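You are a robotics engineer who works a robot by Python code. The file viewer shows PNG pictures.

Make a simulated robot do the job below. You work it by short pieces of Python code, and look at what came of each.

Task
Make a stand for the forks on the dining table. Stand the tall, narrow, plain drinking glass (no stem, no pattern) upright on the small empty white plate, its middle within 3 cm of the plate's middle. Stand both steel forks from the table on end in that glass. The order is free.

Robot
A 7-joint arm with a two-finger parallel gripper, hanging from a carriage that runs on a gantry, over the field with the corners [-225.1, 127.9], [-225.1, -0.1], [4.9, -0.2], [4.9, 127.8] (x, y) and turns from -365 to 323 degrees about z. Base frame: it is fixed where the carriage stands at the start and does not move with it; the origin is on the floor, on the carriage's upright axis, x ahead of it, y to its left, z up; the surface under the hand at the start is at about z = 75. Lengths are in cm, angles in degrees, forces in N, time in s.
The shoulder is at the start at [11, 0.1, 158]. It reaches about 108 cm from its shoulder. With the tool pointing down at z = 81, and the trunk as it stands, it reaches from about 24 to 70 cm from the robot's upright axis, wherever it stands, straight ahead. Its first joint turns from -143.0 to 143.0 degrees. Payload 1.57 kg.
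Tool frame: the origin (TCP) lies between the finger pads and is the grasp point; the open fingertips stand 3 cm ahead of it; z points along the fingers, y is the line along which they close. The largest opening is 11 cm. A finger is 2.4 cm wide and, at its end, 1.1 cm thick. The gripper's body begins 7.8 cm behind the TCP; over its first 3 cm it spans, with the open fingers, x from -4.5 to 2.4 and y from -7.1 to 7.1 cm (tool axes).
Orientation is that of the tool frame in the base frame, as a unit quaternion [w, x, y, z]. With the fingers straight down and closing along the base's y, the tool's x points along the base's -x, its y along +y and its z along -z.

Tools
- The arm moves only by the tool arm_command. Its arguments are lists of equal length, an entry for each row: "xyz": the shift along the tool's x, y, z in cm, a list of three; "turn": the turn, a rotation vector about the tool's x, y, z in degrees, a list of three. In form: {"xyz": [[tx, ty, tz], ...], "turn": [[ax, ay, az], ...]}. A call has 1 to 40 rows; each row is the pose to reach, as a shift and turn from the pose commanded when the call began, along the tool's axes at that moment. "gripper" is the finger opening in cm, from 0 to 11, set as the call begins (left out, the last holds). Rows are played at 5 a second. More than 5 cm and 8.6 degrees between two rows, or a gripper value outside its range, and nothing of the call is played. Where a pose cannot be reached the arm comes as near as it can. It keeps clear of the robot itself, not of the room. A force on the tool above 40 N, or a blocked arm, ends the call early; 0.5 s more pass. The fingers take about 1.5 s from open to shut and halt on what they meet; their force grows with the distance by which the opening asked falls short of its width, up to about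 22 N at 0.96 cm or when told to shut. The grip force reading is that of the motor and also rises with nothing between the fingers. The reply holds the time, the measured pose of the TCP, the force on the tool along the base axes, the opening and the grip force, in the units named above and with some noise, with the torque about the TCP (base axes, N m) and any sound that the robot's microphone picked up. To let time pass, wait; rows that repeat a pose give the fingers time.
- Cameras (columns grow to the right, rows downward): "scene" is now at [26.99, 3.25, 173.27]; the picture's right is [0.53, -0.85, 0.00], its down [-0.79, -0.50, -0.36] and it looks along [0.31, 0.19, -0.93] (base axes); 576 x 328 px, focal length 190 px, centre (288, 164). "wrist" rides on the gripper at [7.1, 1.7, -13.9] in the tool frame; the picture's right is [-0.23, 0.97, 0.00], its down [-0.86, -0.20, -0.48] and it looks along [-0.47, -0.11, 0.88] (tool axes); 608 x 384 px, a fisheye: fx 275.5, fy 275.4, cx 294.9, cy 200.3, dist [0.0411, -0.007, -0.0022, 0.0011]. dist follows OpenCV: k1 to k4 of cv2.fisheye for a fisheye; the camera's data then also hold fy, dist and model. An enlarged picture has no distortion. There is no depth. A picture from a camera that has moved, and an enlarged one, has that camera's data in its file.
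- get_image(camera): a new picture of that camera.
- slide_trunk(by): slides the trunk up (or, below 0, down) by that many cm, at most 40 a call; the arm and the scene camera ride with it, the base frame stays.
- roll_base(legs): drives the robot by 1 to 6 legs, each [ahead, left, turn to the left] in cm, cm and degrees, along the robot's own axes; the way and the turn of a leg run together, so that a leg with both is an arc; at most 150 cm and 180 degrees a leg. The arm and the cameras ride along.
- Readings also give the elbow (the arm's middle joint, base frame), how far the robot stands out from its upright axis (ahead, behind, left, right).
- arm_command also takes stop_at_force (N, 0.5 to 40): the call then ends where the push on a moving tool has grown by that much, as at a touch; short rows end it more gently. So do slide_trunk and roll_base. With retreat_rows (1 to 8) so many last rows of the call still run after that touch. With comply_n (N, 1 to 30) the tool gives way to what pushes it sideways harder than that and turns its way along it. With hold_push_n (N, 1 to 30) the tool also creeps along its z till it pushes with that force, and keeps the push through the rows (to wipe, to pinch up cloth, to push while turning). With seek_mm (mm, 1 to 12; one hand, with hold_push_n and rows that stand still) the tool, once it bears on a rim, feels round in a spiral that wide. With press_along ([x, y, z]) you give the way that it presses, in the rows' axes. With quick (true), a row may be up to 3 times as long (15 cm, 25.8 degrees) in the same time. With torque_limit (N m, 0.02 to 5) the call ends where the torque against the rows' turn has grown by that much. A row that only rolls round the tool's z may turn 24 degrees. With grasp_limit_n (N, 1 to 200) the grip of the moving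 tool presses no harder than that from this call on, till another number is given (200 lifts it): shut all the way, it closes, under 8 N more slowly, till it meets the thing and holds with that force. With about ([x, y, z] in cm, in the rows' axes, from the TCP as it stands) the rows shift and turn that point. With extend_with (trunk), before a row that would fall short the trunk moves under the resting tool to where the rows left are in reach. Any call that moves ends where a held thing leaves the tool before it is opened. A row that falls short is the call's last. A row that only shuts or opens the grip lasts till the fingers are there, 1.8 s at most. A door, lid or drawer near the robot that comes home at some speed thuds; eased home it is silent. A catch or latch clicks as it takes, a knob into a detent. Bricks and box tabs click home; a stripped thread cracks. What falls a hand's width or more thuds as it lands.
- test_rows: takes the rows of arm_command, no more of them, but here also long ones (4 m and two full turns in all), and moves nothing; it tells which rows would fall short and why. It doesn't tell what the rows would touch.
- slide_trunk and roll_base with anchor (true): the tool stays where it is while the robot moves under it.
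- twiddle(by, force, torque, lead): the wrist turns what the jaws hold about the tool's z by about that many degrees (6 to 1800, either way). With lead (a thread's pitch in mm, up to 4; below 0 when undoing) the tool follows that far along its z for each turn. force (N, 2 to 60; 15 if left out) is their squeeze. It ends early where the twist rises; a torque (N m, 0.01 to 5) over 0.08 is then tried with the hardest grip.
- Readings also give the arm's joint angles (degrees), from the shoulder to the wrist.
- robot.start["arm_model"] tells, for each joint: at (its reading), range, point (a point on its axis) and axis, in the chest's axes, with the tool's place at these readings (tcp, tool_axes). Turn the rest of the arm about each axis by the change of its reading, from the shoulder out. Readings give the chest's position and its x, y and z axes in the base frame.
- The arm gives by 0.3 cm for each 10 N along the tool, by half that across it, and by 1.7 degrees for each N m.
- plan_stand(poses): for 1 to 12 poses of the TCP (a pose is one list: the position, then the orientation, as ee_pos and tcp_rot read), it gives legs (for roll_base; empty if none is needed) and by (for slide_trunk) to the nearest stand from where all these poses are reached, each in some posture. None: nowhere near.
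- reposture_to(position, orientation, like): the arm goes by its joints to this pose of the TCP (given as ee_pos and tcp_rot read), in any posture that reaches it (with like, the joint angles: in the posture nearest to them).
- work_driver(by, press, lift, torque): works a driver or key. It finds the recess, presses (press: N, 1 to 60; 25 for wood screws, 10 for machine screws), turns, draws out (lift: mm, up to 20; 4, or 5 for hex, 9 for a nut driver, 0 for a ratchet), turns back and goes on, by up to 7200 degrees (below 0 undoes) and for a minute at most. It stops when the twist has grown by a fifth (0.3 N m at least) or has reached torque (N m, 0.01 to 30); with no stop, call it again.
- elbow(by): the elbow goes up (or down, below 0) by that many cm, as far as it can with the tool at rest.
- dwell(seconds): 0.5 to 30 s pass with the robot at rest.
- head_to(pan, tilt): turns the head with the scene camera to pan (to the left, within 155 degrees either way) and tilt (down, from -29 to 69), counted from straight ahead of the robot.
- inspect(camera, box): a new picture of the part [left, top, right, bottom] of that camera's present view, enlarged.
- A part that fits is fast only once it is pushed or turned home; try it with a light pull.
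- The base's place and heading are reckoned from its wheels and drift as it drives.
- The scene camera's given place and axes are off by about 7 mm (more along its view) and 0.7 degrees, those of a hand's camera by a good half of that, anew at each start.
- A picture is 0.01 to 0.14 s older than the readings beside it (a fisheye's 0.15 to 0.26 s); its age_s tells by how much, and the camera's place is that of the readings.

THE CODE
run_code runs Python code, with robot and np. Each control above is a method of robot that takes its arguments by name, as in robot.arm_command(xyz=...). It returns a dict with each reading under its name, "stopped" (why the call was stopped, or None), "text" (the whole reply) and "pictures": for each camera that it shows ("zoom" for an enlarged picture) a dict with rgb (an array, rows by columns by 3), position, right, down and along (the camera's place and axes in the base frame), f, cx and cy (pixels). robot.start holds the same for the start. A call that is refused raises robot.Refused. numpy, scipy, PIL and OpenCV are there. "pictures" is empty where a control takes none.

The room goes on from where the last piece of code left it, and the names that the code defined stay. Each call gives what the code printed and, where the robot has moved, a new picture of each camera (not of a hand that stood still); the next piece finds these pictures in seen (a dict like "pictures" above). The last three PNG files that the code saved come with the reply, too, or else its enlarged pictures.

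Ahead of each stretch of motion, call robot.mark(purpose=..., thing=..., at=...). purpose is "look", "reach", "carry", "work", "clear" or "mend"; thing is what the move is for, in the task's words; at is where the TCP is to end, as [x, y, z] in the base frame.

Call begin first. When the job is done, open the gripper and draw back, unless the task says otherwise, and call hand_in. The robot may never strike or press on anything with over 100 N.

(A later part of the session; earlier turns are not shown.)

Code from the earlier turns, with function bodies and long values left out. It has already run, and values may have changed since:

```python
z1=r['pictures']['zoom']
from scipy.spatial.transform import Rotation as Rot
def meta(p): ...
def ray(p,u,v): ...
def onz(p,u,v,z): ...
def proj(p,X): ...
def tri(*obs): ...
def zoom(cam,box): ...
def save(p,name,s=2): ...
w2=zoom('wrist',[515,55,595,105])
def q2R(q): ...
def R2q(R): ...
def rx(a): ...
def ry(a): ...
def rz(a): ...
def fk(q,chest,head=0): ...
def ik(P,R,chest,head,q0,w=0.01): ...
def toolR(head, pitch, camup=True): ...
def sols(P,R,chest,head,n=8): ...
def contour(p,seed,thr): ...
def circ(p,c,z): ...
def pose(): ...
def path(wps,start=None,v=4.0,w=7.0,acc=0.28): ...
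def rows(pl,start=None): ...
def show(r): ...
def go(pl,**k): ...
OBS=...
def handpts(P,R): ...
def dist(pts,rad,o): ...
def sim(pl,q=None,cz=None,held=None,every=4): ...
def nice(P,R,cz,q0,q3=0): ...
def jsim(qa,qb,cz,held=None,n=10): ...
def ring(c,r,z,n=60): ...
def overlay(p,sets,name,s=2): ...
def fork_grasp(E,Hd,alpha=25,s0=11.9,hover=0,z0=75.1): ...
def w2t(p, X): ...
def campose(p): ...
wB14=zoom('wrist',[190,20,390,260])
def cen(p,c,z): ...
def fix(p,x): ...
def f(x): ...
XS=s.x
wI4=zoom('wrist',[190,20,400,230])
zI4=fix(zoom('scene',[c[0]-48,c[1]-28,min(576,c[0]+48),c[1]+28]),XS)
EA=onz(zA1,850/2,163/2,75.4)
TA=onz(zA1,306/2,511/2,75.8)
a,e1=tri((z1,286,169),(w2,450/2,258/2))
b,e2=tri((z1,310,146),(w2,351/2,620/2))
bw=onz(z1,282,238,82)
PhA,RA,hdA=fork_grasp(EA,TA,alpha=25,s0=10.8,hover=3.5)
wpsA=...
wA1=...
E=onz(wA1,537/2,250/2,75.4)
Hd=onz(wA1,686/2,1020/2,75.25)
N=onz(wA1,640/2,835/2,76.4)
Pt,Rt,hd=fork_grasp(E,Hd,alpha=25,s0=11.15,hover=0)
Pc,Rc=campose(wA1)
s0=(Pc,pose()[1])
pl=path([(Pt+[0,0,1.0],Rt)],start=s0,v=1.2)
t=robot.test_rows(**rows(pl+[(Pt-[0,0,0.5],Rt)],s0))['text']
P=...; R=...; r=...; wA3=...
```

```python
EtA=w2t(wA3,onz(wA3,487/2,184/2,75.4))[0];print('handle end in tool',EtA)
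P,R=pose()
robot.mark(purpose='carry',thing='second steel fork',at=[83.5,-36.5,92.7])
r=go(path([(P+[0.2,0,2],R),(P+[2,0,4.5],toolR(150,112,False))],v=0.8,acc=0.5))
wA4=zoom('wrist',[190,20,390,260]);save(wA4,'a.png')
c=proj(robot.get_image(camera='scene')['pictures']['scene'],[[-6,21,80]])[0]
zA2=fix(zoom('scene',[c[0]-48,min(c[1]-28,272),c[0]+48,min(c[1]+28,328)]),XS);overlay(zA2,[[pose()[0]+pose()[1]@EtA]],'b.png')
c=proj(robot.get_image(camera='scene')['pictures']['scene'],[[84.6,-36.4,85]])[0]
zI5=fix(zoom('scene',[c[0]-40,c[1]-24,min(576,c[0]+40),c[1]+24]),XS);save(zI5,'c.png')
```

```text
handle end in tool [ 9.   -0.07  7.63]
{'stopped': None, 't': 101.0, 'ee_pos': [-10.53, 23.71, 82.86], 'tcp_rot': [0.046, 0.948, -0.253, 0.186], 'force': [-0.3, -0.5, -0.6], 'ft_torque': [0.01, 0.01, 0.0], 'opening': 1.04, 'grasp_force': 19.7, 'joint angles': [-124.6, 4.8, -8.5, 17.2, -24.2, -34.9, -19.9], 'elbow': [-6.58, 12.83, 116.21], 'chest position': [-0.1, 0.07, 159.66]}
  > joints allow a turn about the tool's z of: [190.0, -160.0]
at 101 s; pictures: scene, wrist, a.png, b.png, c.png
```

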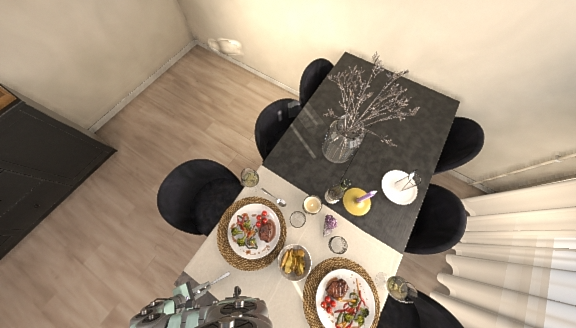

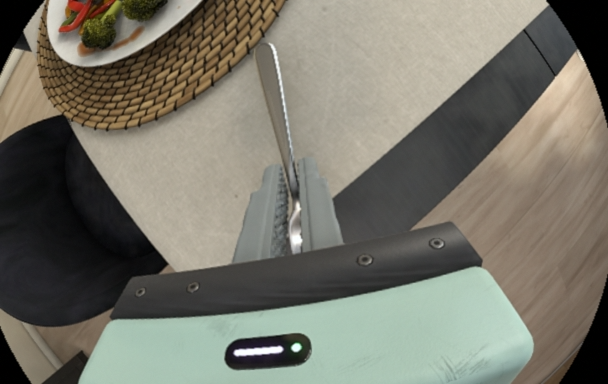

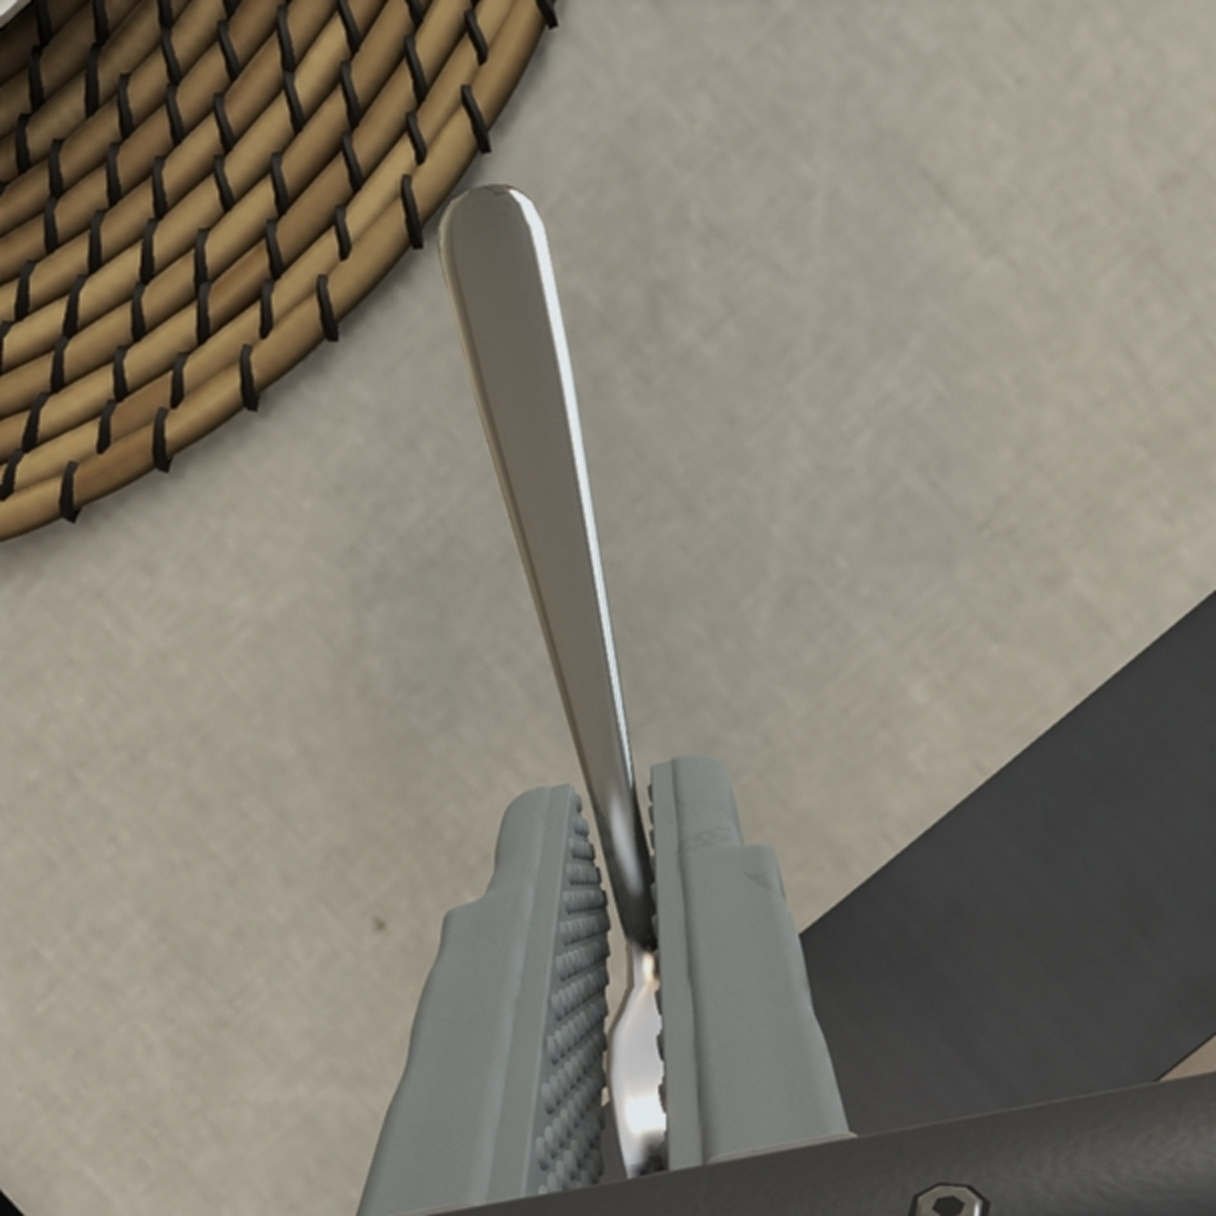

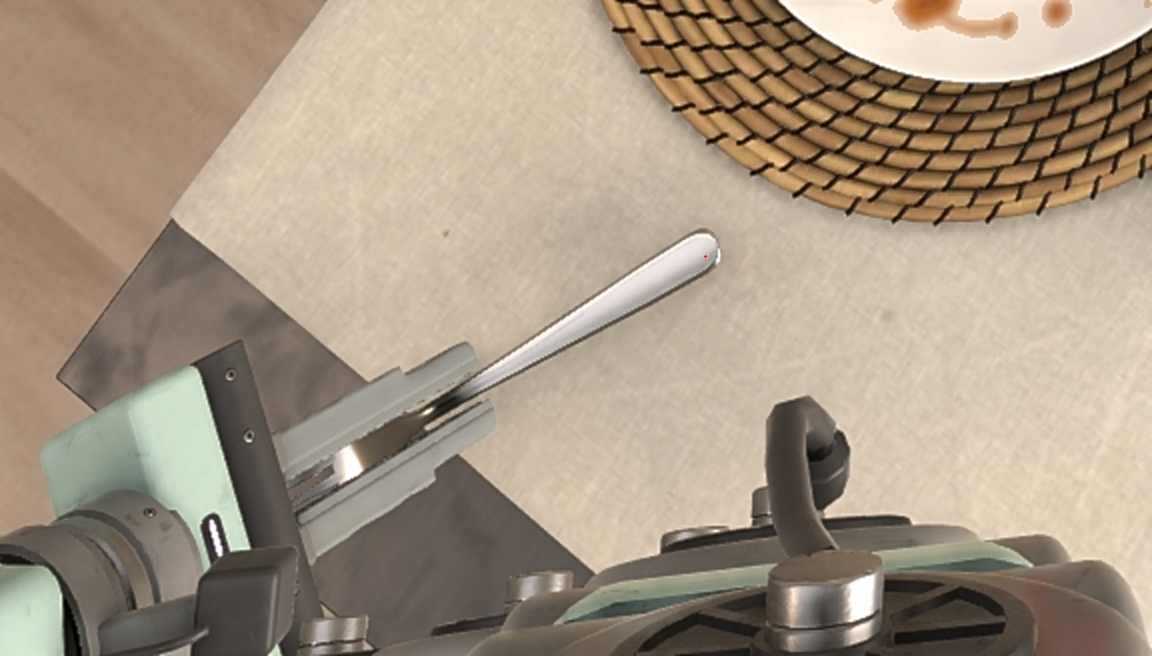

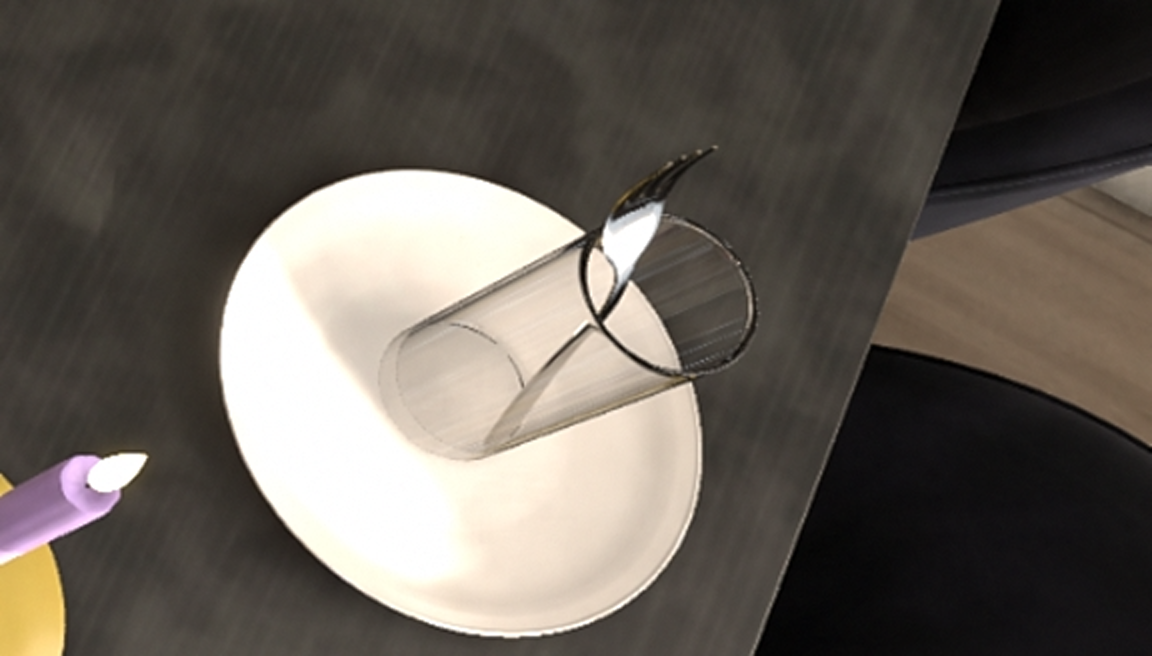

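```python
r4=np.array([(460,778),(478,740),(540,702),(620,678),(700,672),(765,685),(796,718),(780,752),(720,795),(650,815),(570,822),(490,808)])/2
for z in (90.4,90.6,90.8): print(z,circ(wI4,r4,z))
f4=np.array([(371,135),(390,72),(440,28),(510,13),(580,22),(625,60),(635,110),(612,170),(560,215),(500,230)])/2
print('floor',circ(wI4,f4,76.9))
r5=np.array([(579,272),(590,238),(668,213),(720,238),(750,275),(759,312),(745,355),(700,377),(650,363),(600,322)])/2
print('scene',circ(zI5,r5,90.6),circ(zI5,contour(zI5,(150,150),170)[:150],77))
print('end',onz(wI4,390/2,97/2,77.0),onz(zI4,424/2,485/2,77.0),onz(zI5,487/2,450/2,77))
print('tips',tri((wI4,851/2,978/2),(zI4,697/2,158/2)),tri((wI4,851/2,978/2),(zI5,703/2,150/2)))
print('tipL',tri((wI4,825/2,990/2),(zI5,718/2,146/2)),'tipR',tri((wI4,877/2,965/2),(zI5,680/2,157/2)))
print('root',tri((wI4,792/2,810/2),(zI5,636/2,210/2)))
print('neck',tri((wI4,645/2,645/2),(zI5,603/2,316/2)))
```

```text
90.4 [ 86.38 -36.38   3.32   0.11]
90.6 [ 85.9  -36.29   3.25   0.11]
90.8 [ 85.42 -36.19   3.19   0.1 ]
floor [ 85.65 -36.25   2.63   0.08]
scene [ 85.62 -36.4    3.2    0.07] [ 85.12 -36.29   9.92   0.02]
end [ 83.85 -38.01  77.  ] [ 83.53 -38.16  77.  ] [ 83.43 -38.1   77.  ]
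tips (array([ 88.36, -33.54,  95.34]), [0.23, 0.23]) (array([ 88.43, -33.47,  95.27]), [0.15, 0.15])
tipL (array([ 88.91, -33.98,  95.26]), [0.07, 0.07]) tipR (array([ 87.72, -32.89,  95.27]), [0.12, 0.12])
root (array([ 87.08, -33.66,  92.05]), [0.01, 0.01])
neck (array([ 84.14, -35.22,  89.38]), [0.09, 0.09])
at 101 s; pictures: none, as the robot has not moved
```

```python
GL=np.array([85.65,-36.3]);OBS['glass']=(GL[0],GL[1],3.3,90.7);OBS['fork1']=(88,-33.7,1.5,95.5)
Et=np.array([9.05,-0.07,7.65]);Nt=np.array([0.3,0,2.3]);u=(Et-Nt)/np.linalg.norm(Et-Nt);L=np.linalg.norm(Et-Nt)
forkpts=np.array([Et-u*s for s in np.linspace(0,19,8)])
H=rz(-10);nk=H@[0.4,-1.35,0];en=H@[1.35,-0.95,0]
dv=en-nk;dv[2]=-np.sqrt(L**2-dv[:2]@dv[:2]);dv/=L
Rb=toolR(-10,26,False);a=Rb@u;ax=np.cross(a,dv);Ri=Rot.from_rotvec(ax/np.linalg.norm(ax)*np.arcsin(np.linalg.norm(ax))).as_matrix()@Rb
Pi=np.r_[GL,0]+nk-Ri@Nt
low=min((Ri@[1.2,y,3])[2] for y in(-2.5,2.5));Pi[2]=90.95-low
print(Pi,'end',Pi+Ri@Et,'neck',Pi+Ri@Nt)
Pa=Pi+[0,0,18.5]
wps=[([8,23,91],toolR(118,104,False)),([28,12,97],toolR(65,88,False)),([40,-12,100.5],toolR(10,72,False)),([56,-33,107],toolR(-15,52,False)),([72,-37,111],toolR(-12,34,False)),(Pa,Ri)]
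pl=path(wps,v=4.2,w=7.2);print(len(pl))
q=sim(pl,held=(forkpts,1.0))
print(robot.test_rows(**rows(pl))['text'])
pts=fk(q,[0,0,159.66-18.5])[2];print({k:round(float(dist(pts[:-1],5.5,o)),1) for k,o in OBS.items()})
```

```text
[ 83.89 -37.43  93.46] end [ 86.81 -37.47  81.97] neck [ 85.81 -37.7   92.18]
38
0 [-9.79 23.71 83.21] [-124.    4.   -8.   18.  -24.  -35.  -20.] 0.0 2
4 [ 2.1  23.38 88.67] [-109.   -2.  -11.   28.  -32.  -39.  -31.] 0.01 9
8 [14.89 21.3  93.25] [-87.  -6. -16.  34. -40. -39. -42.] 0.0 5
12 [24.95 14.87 96.13] [-59.  -7. -31.  37. -58. -33. -66.] 0.32 28
13 [27.03 12.96 96.72] [-47.  -7. -36.  37. -64. -31. -75.] 0.86 11
14 [28.9  11.   97.26] [-39.  -7. -36.  37. -62. -31. -77.] 1.48 9
15 [30.52  8.65 97.73] [-30.  -7. -36.  37. -61. -31. -78.] 2.1 8
16 [31.97  5.93 98.13] [-21.  -7. -36.  37. -59. -31. -81.] 2.61 9
17 [33.31  2.94 98.5 ] [-11.  -7. -36.  37. -57. -31. -84.] 2.92 10
18 [34.6  -0.25 98.85] [ -0.  -7. -36.  37. -55. -31. -88.] 2.94 11
19 [35.92 -3.54 99.23] [ 10.  -6. -36.  37. -54. -31. -91.] 2.64 10
20 [37.33 -6.85 99.65] [ 18.  -5. -36.  37. -53. -32. -92.] 2.03 8
21 [ 38.92 -10.09 100.15] [ 25.  -5. -36.  37. -52. -33. -91.] 1.16 7
24 [ 44.82 -20.33 102.46] [ 46.  -3. -36.  35. -46. -33. -89.] 0.01 8
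28 [ 54.92 -32.42 106.64] [ 68.   1. -34.  27. -35. -29. -71.] 0.01 8
32 [ 70.11 -36.84 110.73] [ 79.   5. -29.  17. -12. -20. -59.] 0.01 12
36 [ 83.08 -37.43 111.94] [ 61.  17. -15.   6.  32.  -9. -56.] 0.03 12
37 [ 83.89 -37.43 111.96] [ 57.  17. -13.   5.  39.  -9. -60.] 0.02 7
{'candle': 9.0, 'bottle': 8.9, 'vase': 26.7, 'twigs': 17.0, 'twigL': 41.0, 'twigR': 12.4, 'wine2': 16.5, 'wine1': 13.8, 'pg2': 6.9, 'pg1': 8.8, 'jar': 13.4, 'table': 3.5, 'twigN': 30.9, 'glass': 8.6, 'bowl': 4.2, 'meal1': 0.6, 'fork1': 4.5}
would fall short: row 13, 14, 15, 16, 17, 18, 19, 20, 21, 22, 23, 24, 25, 26, 27, 28, 29, 30, 31, 32, 33, 34, 35, 36, 37, 38 (row 13: joint 3, 4 at its end (1 is at the shoulder); short by 0.9 cm and 2.0 degrees; another posture of the arm reaches the last pose; with extend_with the robot looks for a place from which the rows are in reach)
{'candle': 8.2, 'bottle': 14.9, 'vase': 28.2, 'twigs': 23.5, 'twigL': 44.8, 'twigR': 16.1, 'wine2': 17.4, 'wine1': 46.3, 'pg2': 21.8, 'pg1': 30.1, 'jar': 27.9, 'table': 20.6, 'twigN': 32.7, 'glass': 11.8, 'bowl': 25.9, 'meal1': 37.1, 'fork1': 13.4}
at 101 s; pictures: scene, wrist
```

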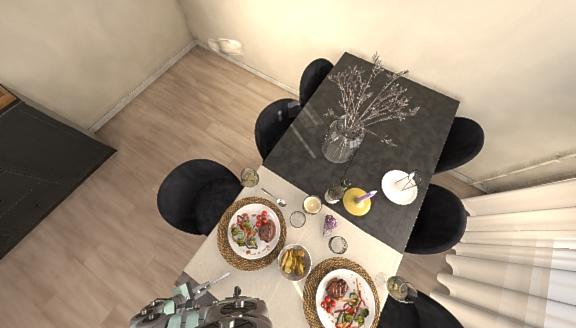

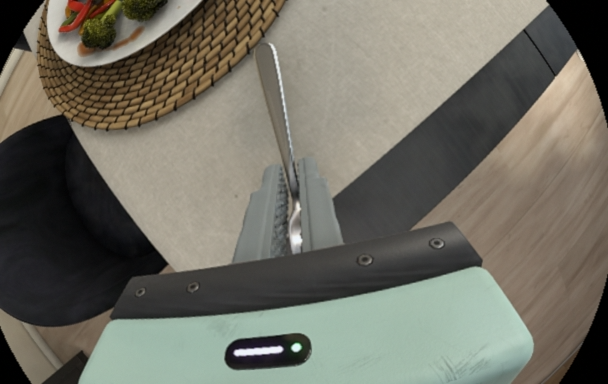

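```python
tailA=[([56,-33,107],toolR(-15,56,False)),([72,-37,111],toolR(-12,35,False)),(Pa,Ri)]
for w_ in ([([-3,25,91.5],toolR(135,102,False)),([14,26,95.5],toolR(100,96,False)),([33,14,97],toolR(55,92,False)),([43,-12,100],toolR(8,82,False))],):
    wps=w_+tailA
    pl=path(wps,v=4.5,w=7.8);print(len(pl))
    q=sim(pl,held=(forkpts,1.0))
    print(robot.test_rows(**rows(pl))['text'])
```

```text
35
0 [-10.06  23.82  83.62] [-124.    4.   -9.   18.  -25.  -35.  -21.] 0.0 4
4 [-0.4  25.24 92.53] [-111.   -2.  -16.   30.  -41.  -39.  -37.] 0.01 8
8 [14.66 25.98 95.57] [-84.  -4. -19.  33. -46. -39. -44.] 0.0 8
12 [28.69 18.62 96.56] [-52.  -5. -19.  35. -45. -39. -49.] 0.0 9
16 [37.16  5.22 97.89] [-18.  -5. -19.  36. -42. -39. -54.] 0.0 9
20 [ 42.83 -11.63  99.94] [ 22.  -2. -19.  35. -37. -39. -59.] 0.0 9
24 [ 50.45 -27.22 104.27] [ 50.   1. -20.  31. -24. -36. -59.] 0.0 6
28 [ 64.5  -35.89 109.57] [ 63.   5. -21.  23.  -8. -26. -50.] 0.01 10
32 [ 80.91 -37.4  111.85] [ 60.  14. -15.  10.  22. -12. -49.] 0.02 14
34 [ 83.89 -37.43 111.96] [ 53.  17. -11.   6.  39.  -9. -58.] 0.02 6
{'candle': 8.8, 'bottle': 5.6, 'vase': 26.7, 'twigs': 17.0, 'twigL': 36.6, 'twigR': 12.4, 'wine2': 16.6, 'wine1': 8.3, 'pg2': 7.4, 'pg1': 6.9, 'jar': 11.3, 'table': 3.8, 'twigN': 28.9, 'glass': 8.6, 'bowl': 5.4, 'meal1': 3.5, 'fork1': 4.5}
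every row is in reach
at 101 s; pictures: scene, wrist
```

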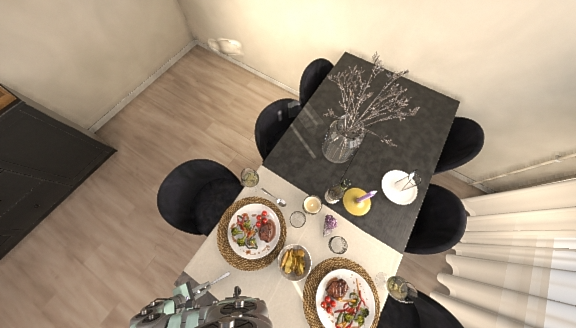

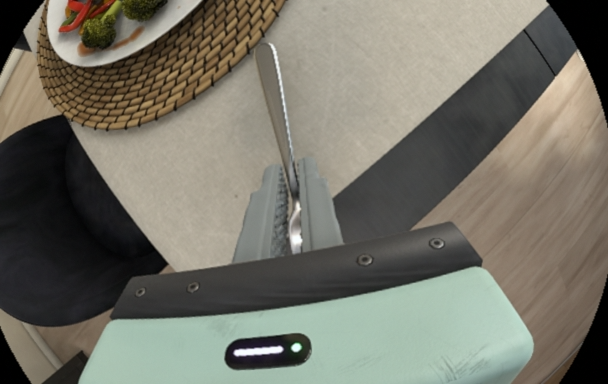

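```python
pl=path(wps,v=4.1,w=7.2,acc=0.25);print(len(pl))
t=robot.test_rows(**rows(pl))['text'];print(t)
if 'every row' in t:
    robot.mark(purpose='carry',thing='second steel fork',at=Pi.tolist())
    r=go(pl)
    wJ1=zoom('wrist',[170,0,380,30]);overlay(wJ1,[ring(GL,3.2,90.6),ring(GL,2.6,76.9),[pose()[0]+pose()[1]@Et]],'a.png')
    c=proj(robot.get_image(camera='scene')['pictures']['scene'],[[85.6,-36.4,100]])[0]
    zJ1=fix(zoom('scene',[c[0]-56,c[1]-32,min(576,c[0]+56),c[1]+32]),XS);overlay(zJ1,[ring(GL,3.2,90.6),[pose()[0]+pose()[1]@Et]],'b.png')
```

```text
39
every row is in reach
{'stopped': None, 't': 109.3, 'ee_pos': [83.99, -37.87, 111.52], 'tcp_rot': [0.527, 0.086, 0.845, -0.029], 'force': [0.3, -1.0, -0.2], 'ft_torque': [-0.03, 0.04, 0.02], 'opening': 1.04, 'grasp_force': 18.8, 'joint angles': [57.0, 18.1, -12.8, 4.5, 42.5, -8.2, -63.1], 'elbow': [41.69, -24.0, 129.62], 'chest position': [-0.11, 0.07, 159.56]}
  > joints allow a turn about the tool's z of: [310.0, -110.0]
at 109 s; pictures: scene, wrist, a.png, b.png
```

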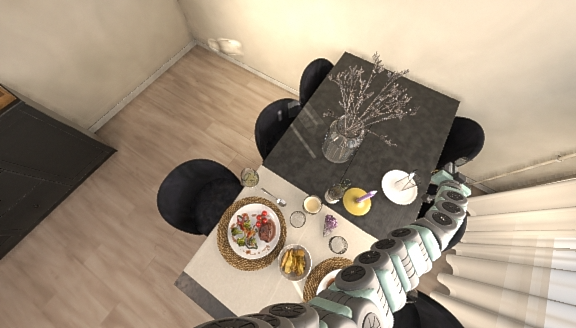

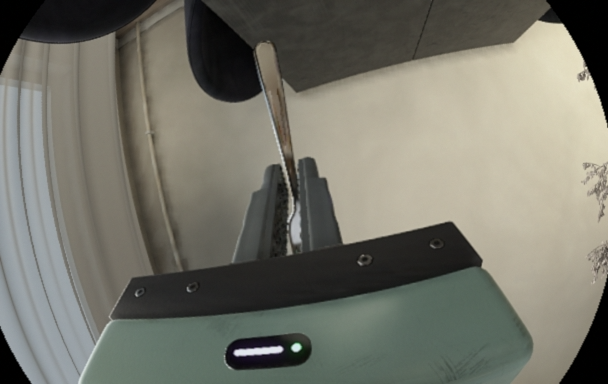

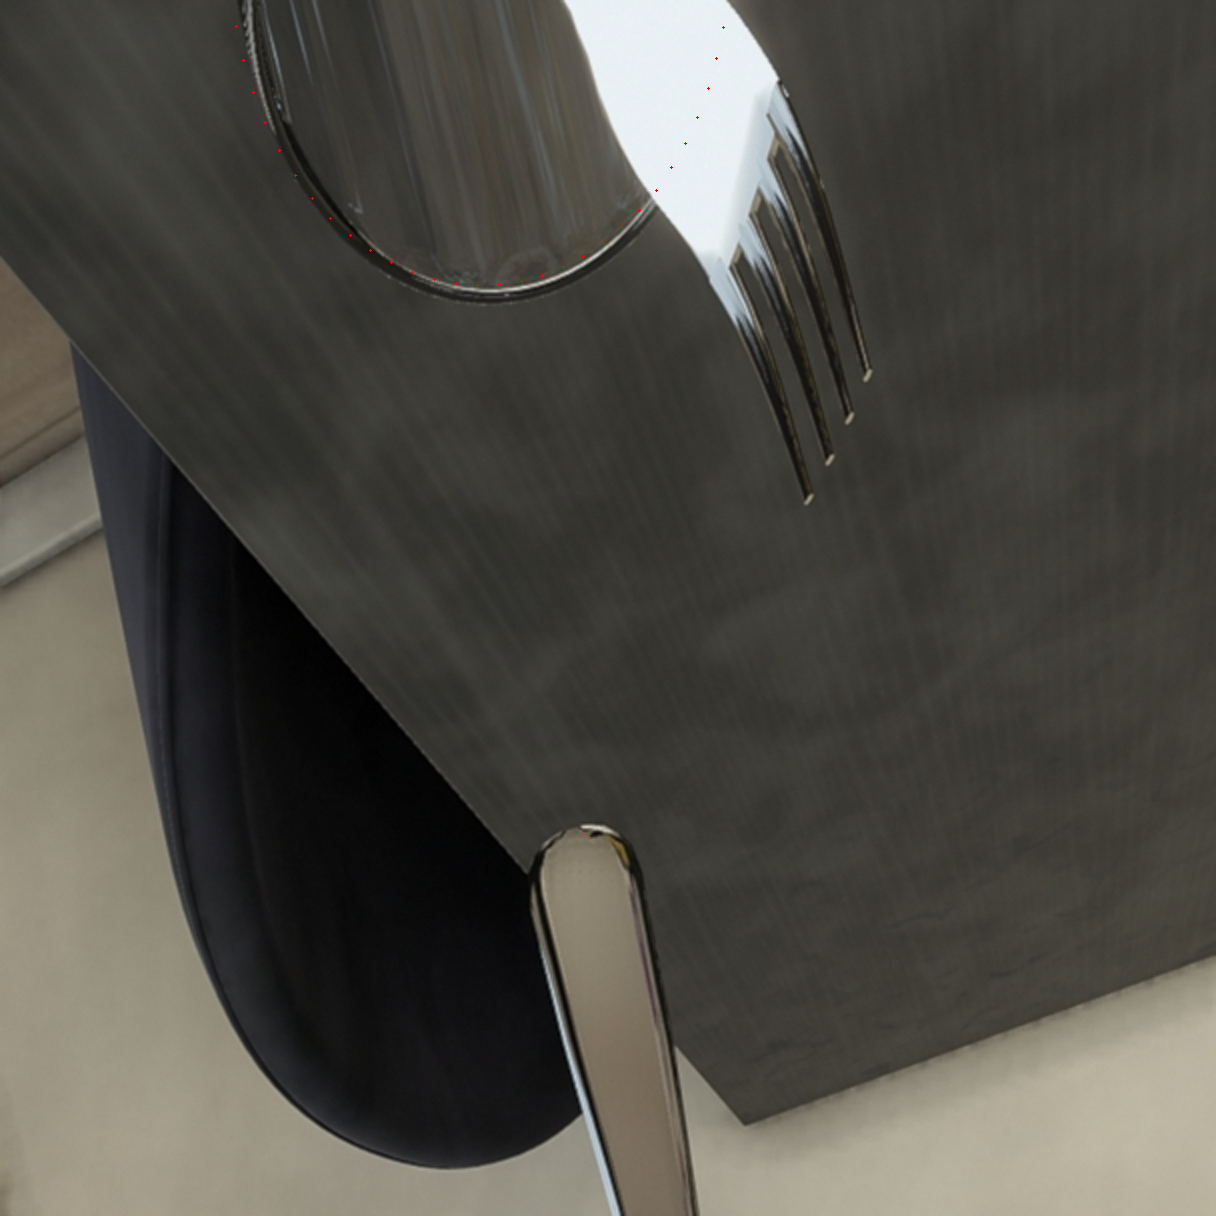

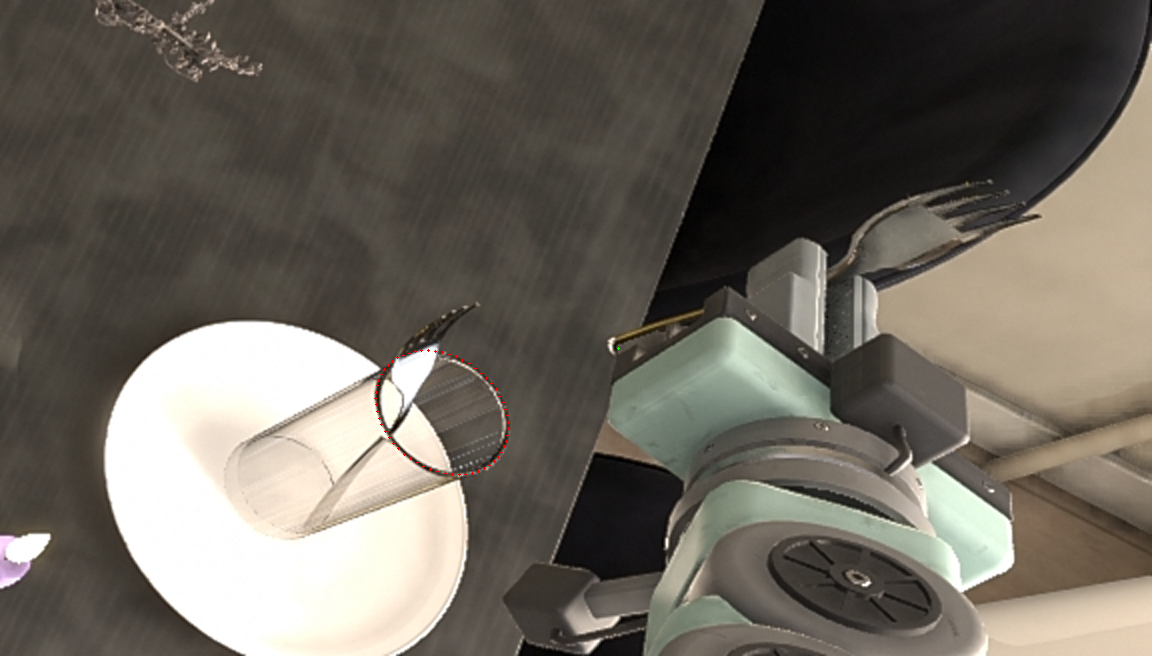

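```python
Pc,Rc=campose(wJ1);print(Pc,Pc+Rc@Et)
r=show(robot.slide_trunk(by=-8.5))
wJ2=zoom('wrist',[190,0,360,110]);Pc,Rc=campose(wJ2);Ew=Pc+Rc@Et;print(Pc,Ew)
overlay(wJ2,[ring(GL,3.2,90.6),ring(GL,2.6,76.9),[Ew-[0,0,d] for d in np.arange(0,12,0.5)]],'a.png')
c=proj(robot.get_image(camera='scene')['pictures']['scene'],[[85.6,-36.4,90]])[0]
zJ2=fix(zoom('scene',[c[0]-40,c[1]-24,min(576,c[0]+40),c[1]+24]),XS);overlay(zJ2,[ring(GL,3.2,90.6),[Ew-[0,0,d] for d in np.arange(0,12,0.5)]],'b.png')
```

```text
[ 83.98 -38.03 111.4 ] [ 86.86 -38.11  99.9 ]
{'stopped': None, 't': 111.0, 'ee_pos': [83.84, -37.98, 102.93], 'tcp_rot': [0.527, 0.083, 0.845, -0.027], 'force': [0.0, 0.8, -0.6], 'ft_torque': [0.01, 0.0, 0.0], 'opening': 1.04, 'grasp_force': 18.9, 'joint angles': [57.7, 18.3, -13.1, 4.2, 43.3, -8.0, -64.1], 'elbow': [41.42, -24.09, 121.43], 'chest position': [0.05, 0.11, 151.07]}
[ 83.78 -37.96 102.93] [ 86.66 -38.06  91.43]
at 111 s; pictures: scene, wrist, a.png, b.png
```

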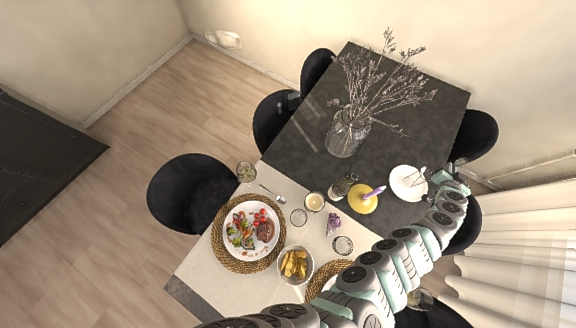

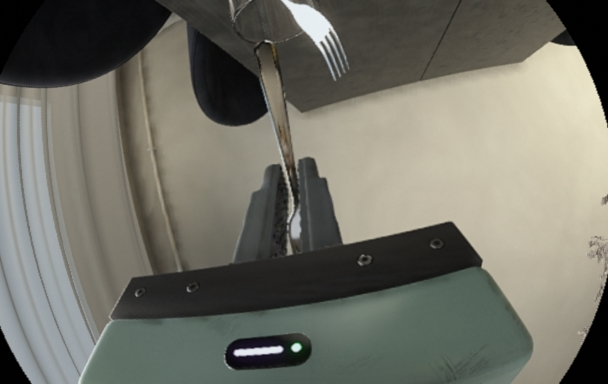

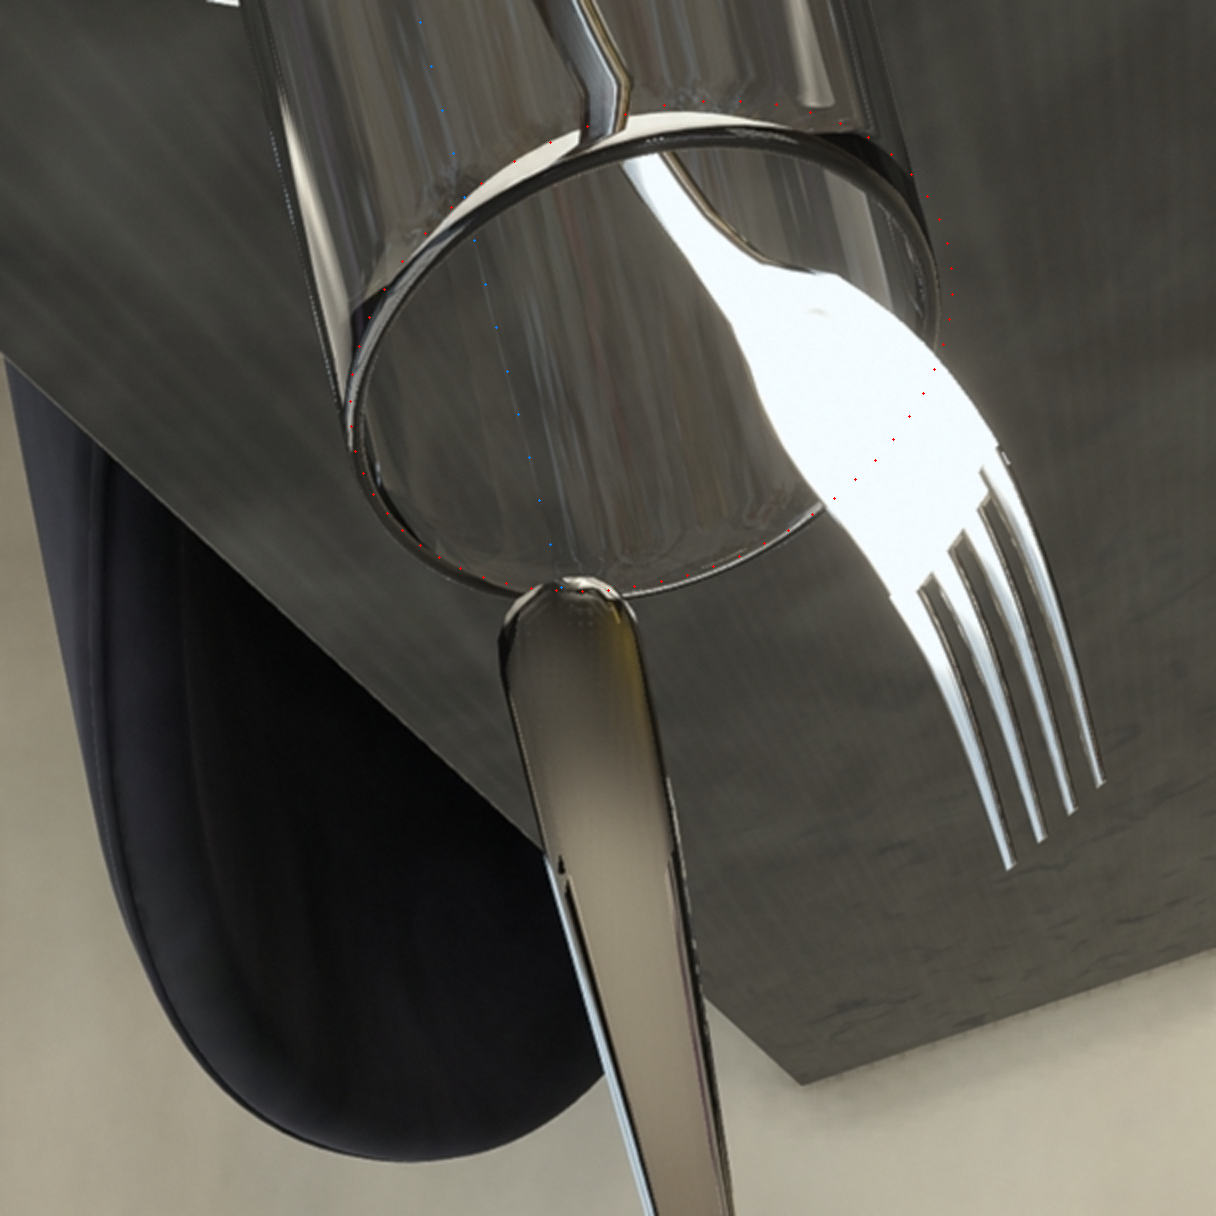

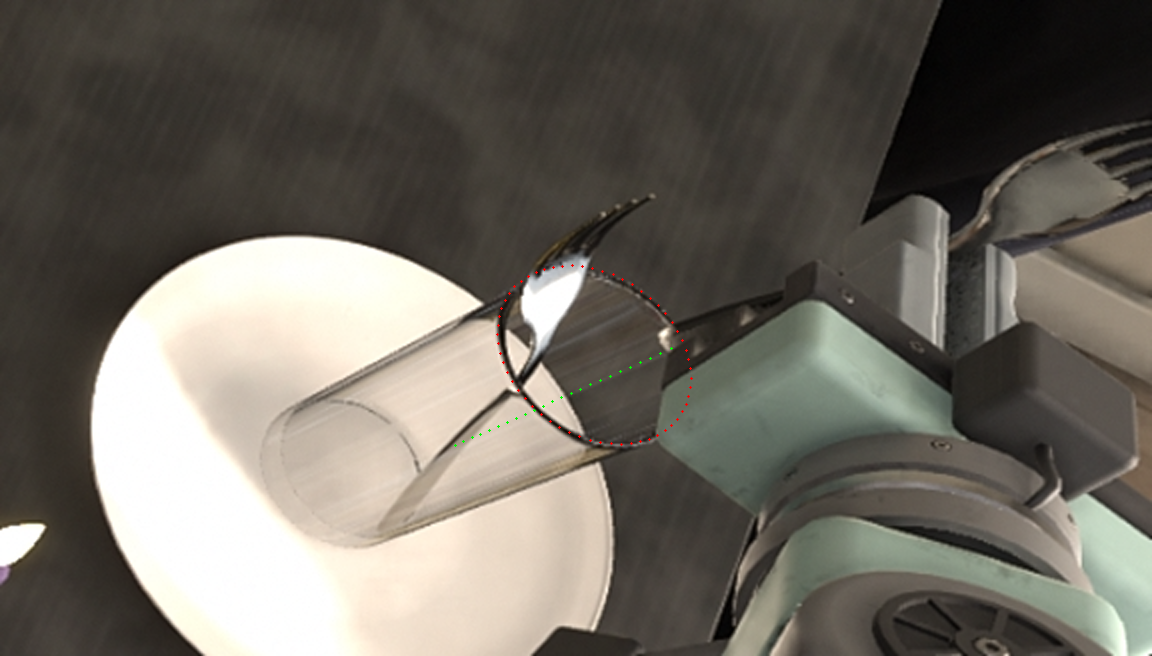

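```python
rj=np.array([(345,420),(368,320),(440,238),(540,170),(660,132),(780,128),(880,165),(930,230),(940,310),(825,515),(740,566),(650,595),(490,595),(410,552),(360,490)])/2
for z in (90.4,90.6,90.8): print(z,circ(wJ2,rj,z))
g=circ(wJ2,rj,90.6)[:2]
X,e=tri((zJ2,661/2,339/2),(wJ2,568/2,578/2));print(X,e,Ew[:2]-g,X[:2]-g)
rel=(Ew[:2]+X[:2])/2-g;corr=np.array([1.1,-1.2])-rel;print(rel,corr)
if np.linalg.norm(corr)<0.9:
    P,R=pose();pl=path([(P+np.r_[corr,-1.0],R)],v=0.6,acc=0.7)
    t=robot.test_rows(**rows(pl))['text'];print(t)
    if 'every row' in t:
        r=go(pl)
        zc=campose(robot.get_image(camera='wrist')['pictures']['wrist'])[0][2];zz=(zc+r['ee_pos'][2])/2;print(zz)
        r=show(robot.slide_trunk(by=float(93.45-zz),stop_at_force=3))
        wJ3=zoom('wrist',[160,0,420,230]);save(wJ3,'a.png');print(campose(wJ3)[0])
        c=proj(robot.get_image(camera='scene')['pictures']['scene'],[[85.6,-36.4,88]])[0]
        zJ3=fix(zoom('scene',[c[0]-48,c[1]-28,min(576,c[0]+48),c[1]+28]),XS);overlay(zJ3,[ring(GL,3.2,90.6)],'b.png')
```

```text
90.4 [ 86.13 -36.48   3.27   0.03]
90.6 [ 85.85 -36.43   3.22   0.03]
90.8 [ 85.57 -36.38   3.17   0.03]
[ 87.14 -38.    91.03] [0.09, 0.09] [ 0.81 -1.63] [ 1.29 -1.57]
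[ 1.05 -1.6 ] [0.05 0.4 ]
every row is in reach
{'stopped': None, 't': 112.2, 'ee_pos': [83.93, -37.45, 101.94], 'tcp_rot': [0.528, 0.085, 0.845, -0.028], 'force': [0.5, 1.1, -0.9], 'ft_torque': [-0.01, 0.01, 0.0], 'opening': 1.04, 'grasp_force': 18.6, 'joint angles': [54.1, 18.1, -11.1, 4.3, 47.7, -8.0, -66.8], 'elbow': [42.09, -23.48, 120.42], 'chest position': [0.05, 0.11, 151.07]}
  > joints allow a turn about the tool's z of: [310.0, -110.0]
101.83929608133298
{'stopped': None, 't': 118.1, 'ee_pos': [83.86, -37.52, 93.48], 'tcp_rot': [0.527, 0.086, 0.845, -0.029], 'force': [-0.5, -0.8, 0.2], 'ft_torque': [0.04, 0.02, 0.0], 'opening': 1.04, 'grasp_force': 19.6, 'joint angles': [54.6, 18.1, -11.4, 4.2, 47.8, -7.9, -67.3], 'elbow': [41.61, -23.69, 112.31], 'chest position': [-0.03, 0.05, 142.56]}
[ 83.95 -37.61  93.32]
at 118 s; pictures: scene, wrist, a.png, b.png
```

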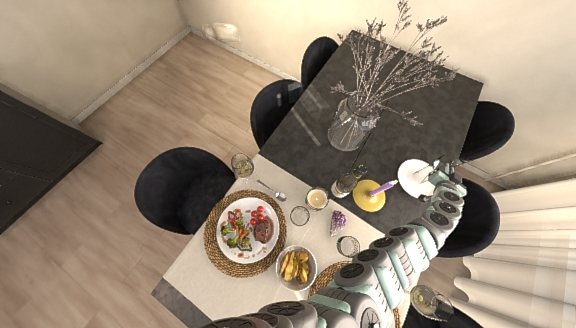

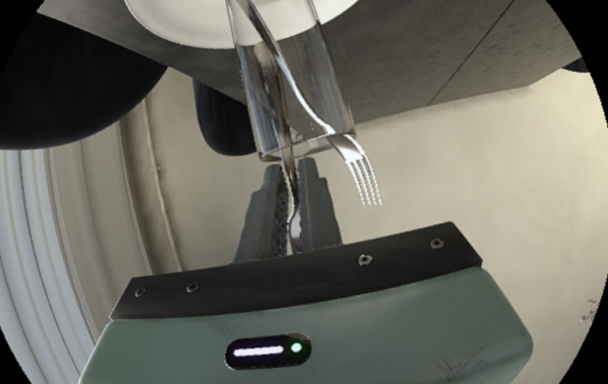

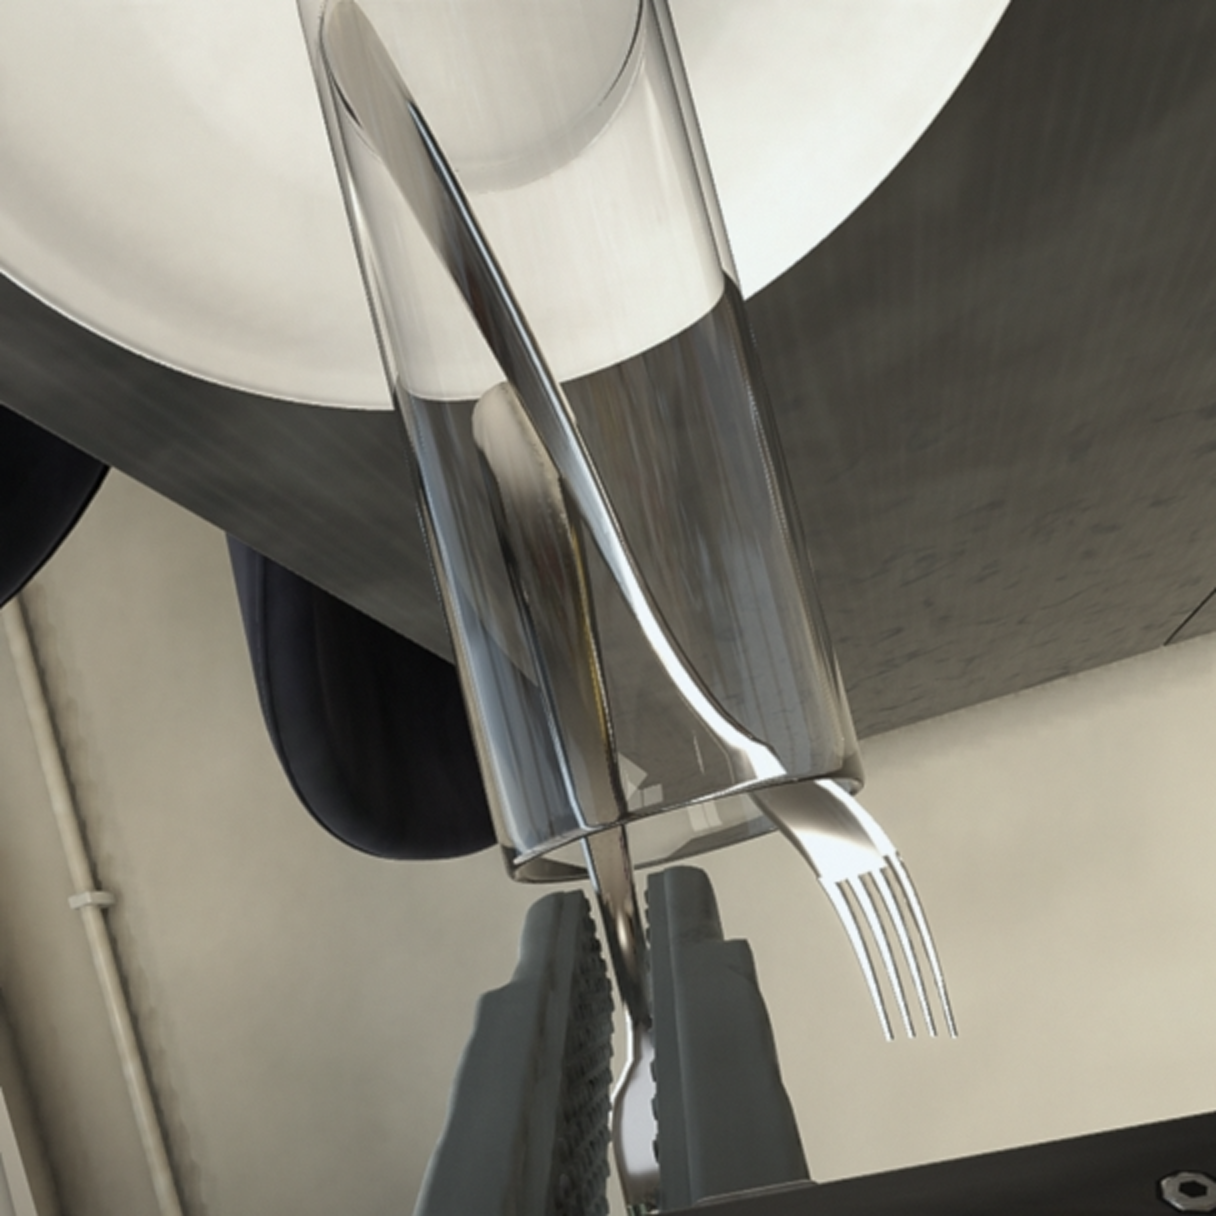

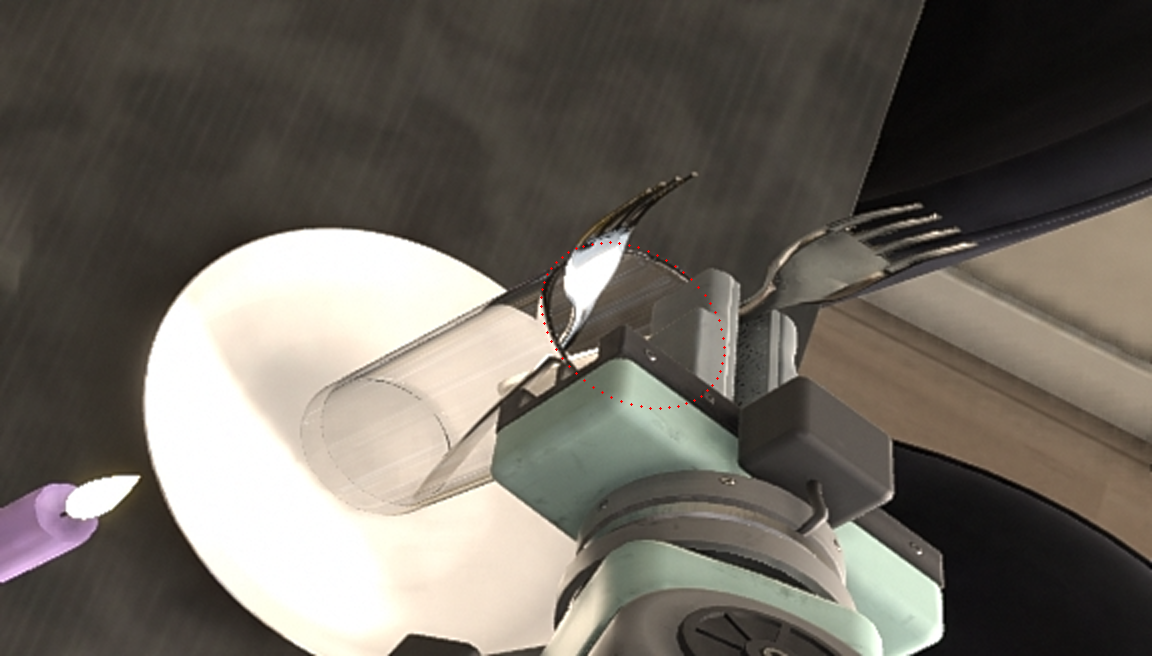

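```python
robot.mark(purpose='clear',thing='second steel fork',at=[74,-37,105])
r=show(robot.arm_command(xyz=[[0,0,0]],turn=[[0,0,0]],gripper=1.9))
r=show(robot.arm_command(xyz=[[0,0,0]],turn=[[0,0,0]],gripper=3.0))
wJ4=zoom('wrist',[160,0,420,200]);save(wJ4,'a.png')
c=proj(robot.get_image(camera='scene')['pictures']['scene'],[[85.6,-36.4,88]])[0]
zJ4=fix(zoom('scene',[c[0]-48,c[1]-28,min(576,c[0]+48),c[1]+28]),XS);overlay(zJ4,[ring(GL,3.2,90.6)],'b.png')
```

```text
{'stopped': None, 't': 118.8, 'ee_pos': [83.91, -37.5, 93.47], 'tcp_rot': [0.527, 0.086, 0.845, -0.029], 'force': [-0.2, -0.4, -0.5], 'ft_torque': [0.02, 0.01, -0.01], 'opening': 1.94, 'grasp_force': 0.1, 'joint angles': [54.3, 18.2, -11.2, 4.1, 48.2, -7.9, -67.5], 'elbow': [41.88, -23.98, 111.96], 'chest position': [-0.04, 0.05, 142.57]}
  > mean force: [0.05, -0.56, 0.02]
  > joints allow a turn about the tool's z of: [310.0, -110.0]
{'stopped': None, 't': 119.7, 'ee_pos': [83.91, -37.5, 93.47], 'tcp_rot': [0.527, 0.086, 0.845, -0.029], 'force': [0.6, -0.5, -0.5], 'ft_torque': [0.0, 0.0, -0.02], 'opening': 3.02, 'grasp_force': 0.0, 'joint angles': [54.3, 18.2, -11.2, 4.1, 48.2, -7.9, -67.4], 'elbow': [41.88, -23.98, 111.96], 'chest position': [-0.04, 0.05, 142.57]}
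  > mean force: [0.39, 0.25, 0.27]
  > joints allow a turn about the tool's z of: [310.0, -110.0]
at 120 s; pictures: scene, wrist, a.png, b.png
```

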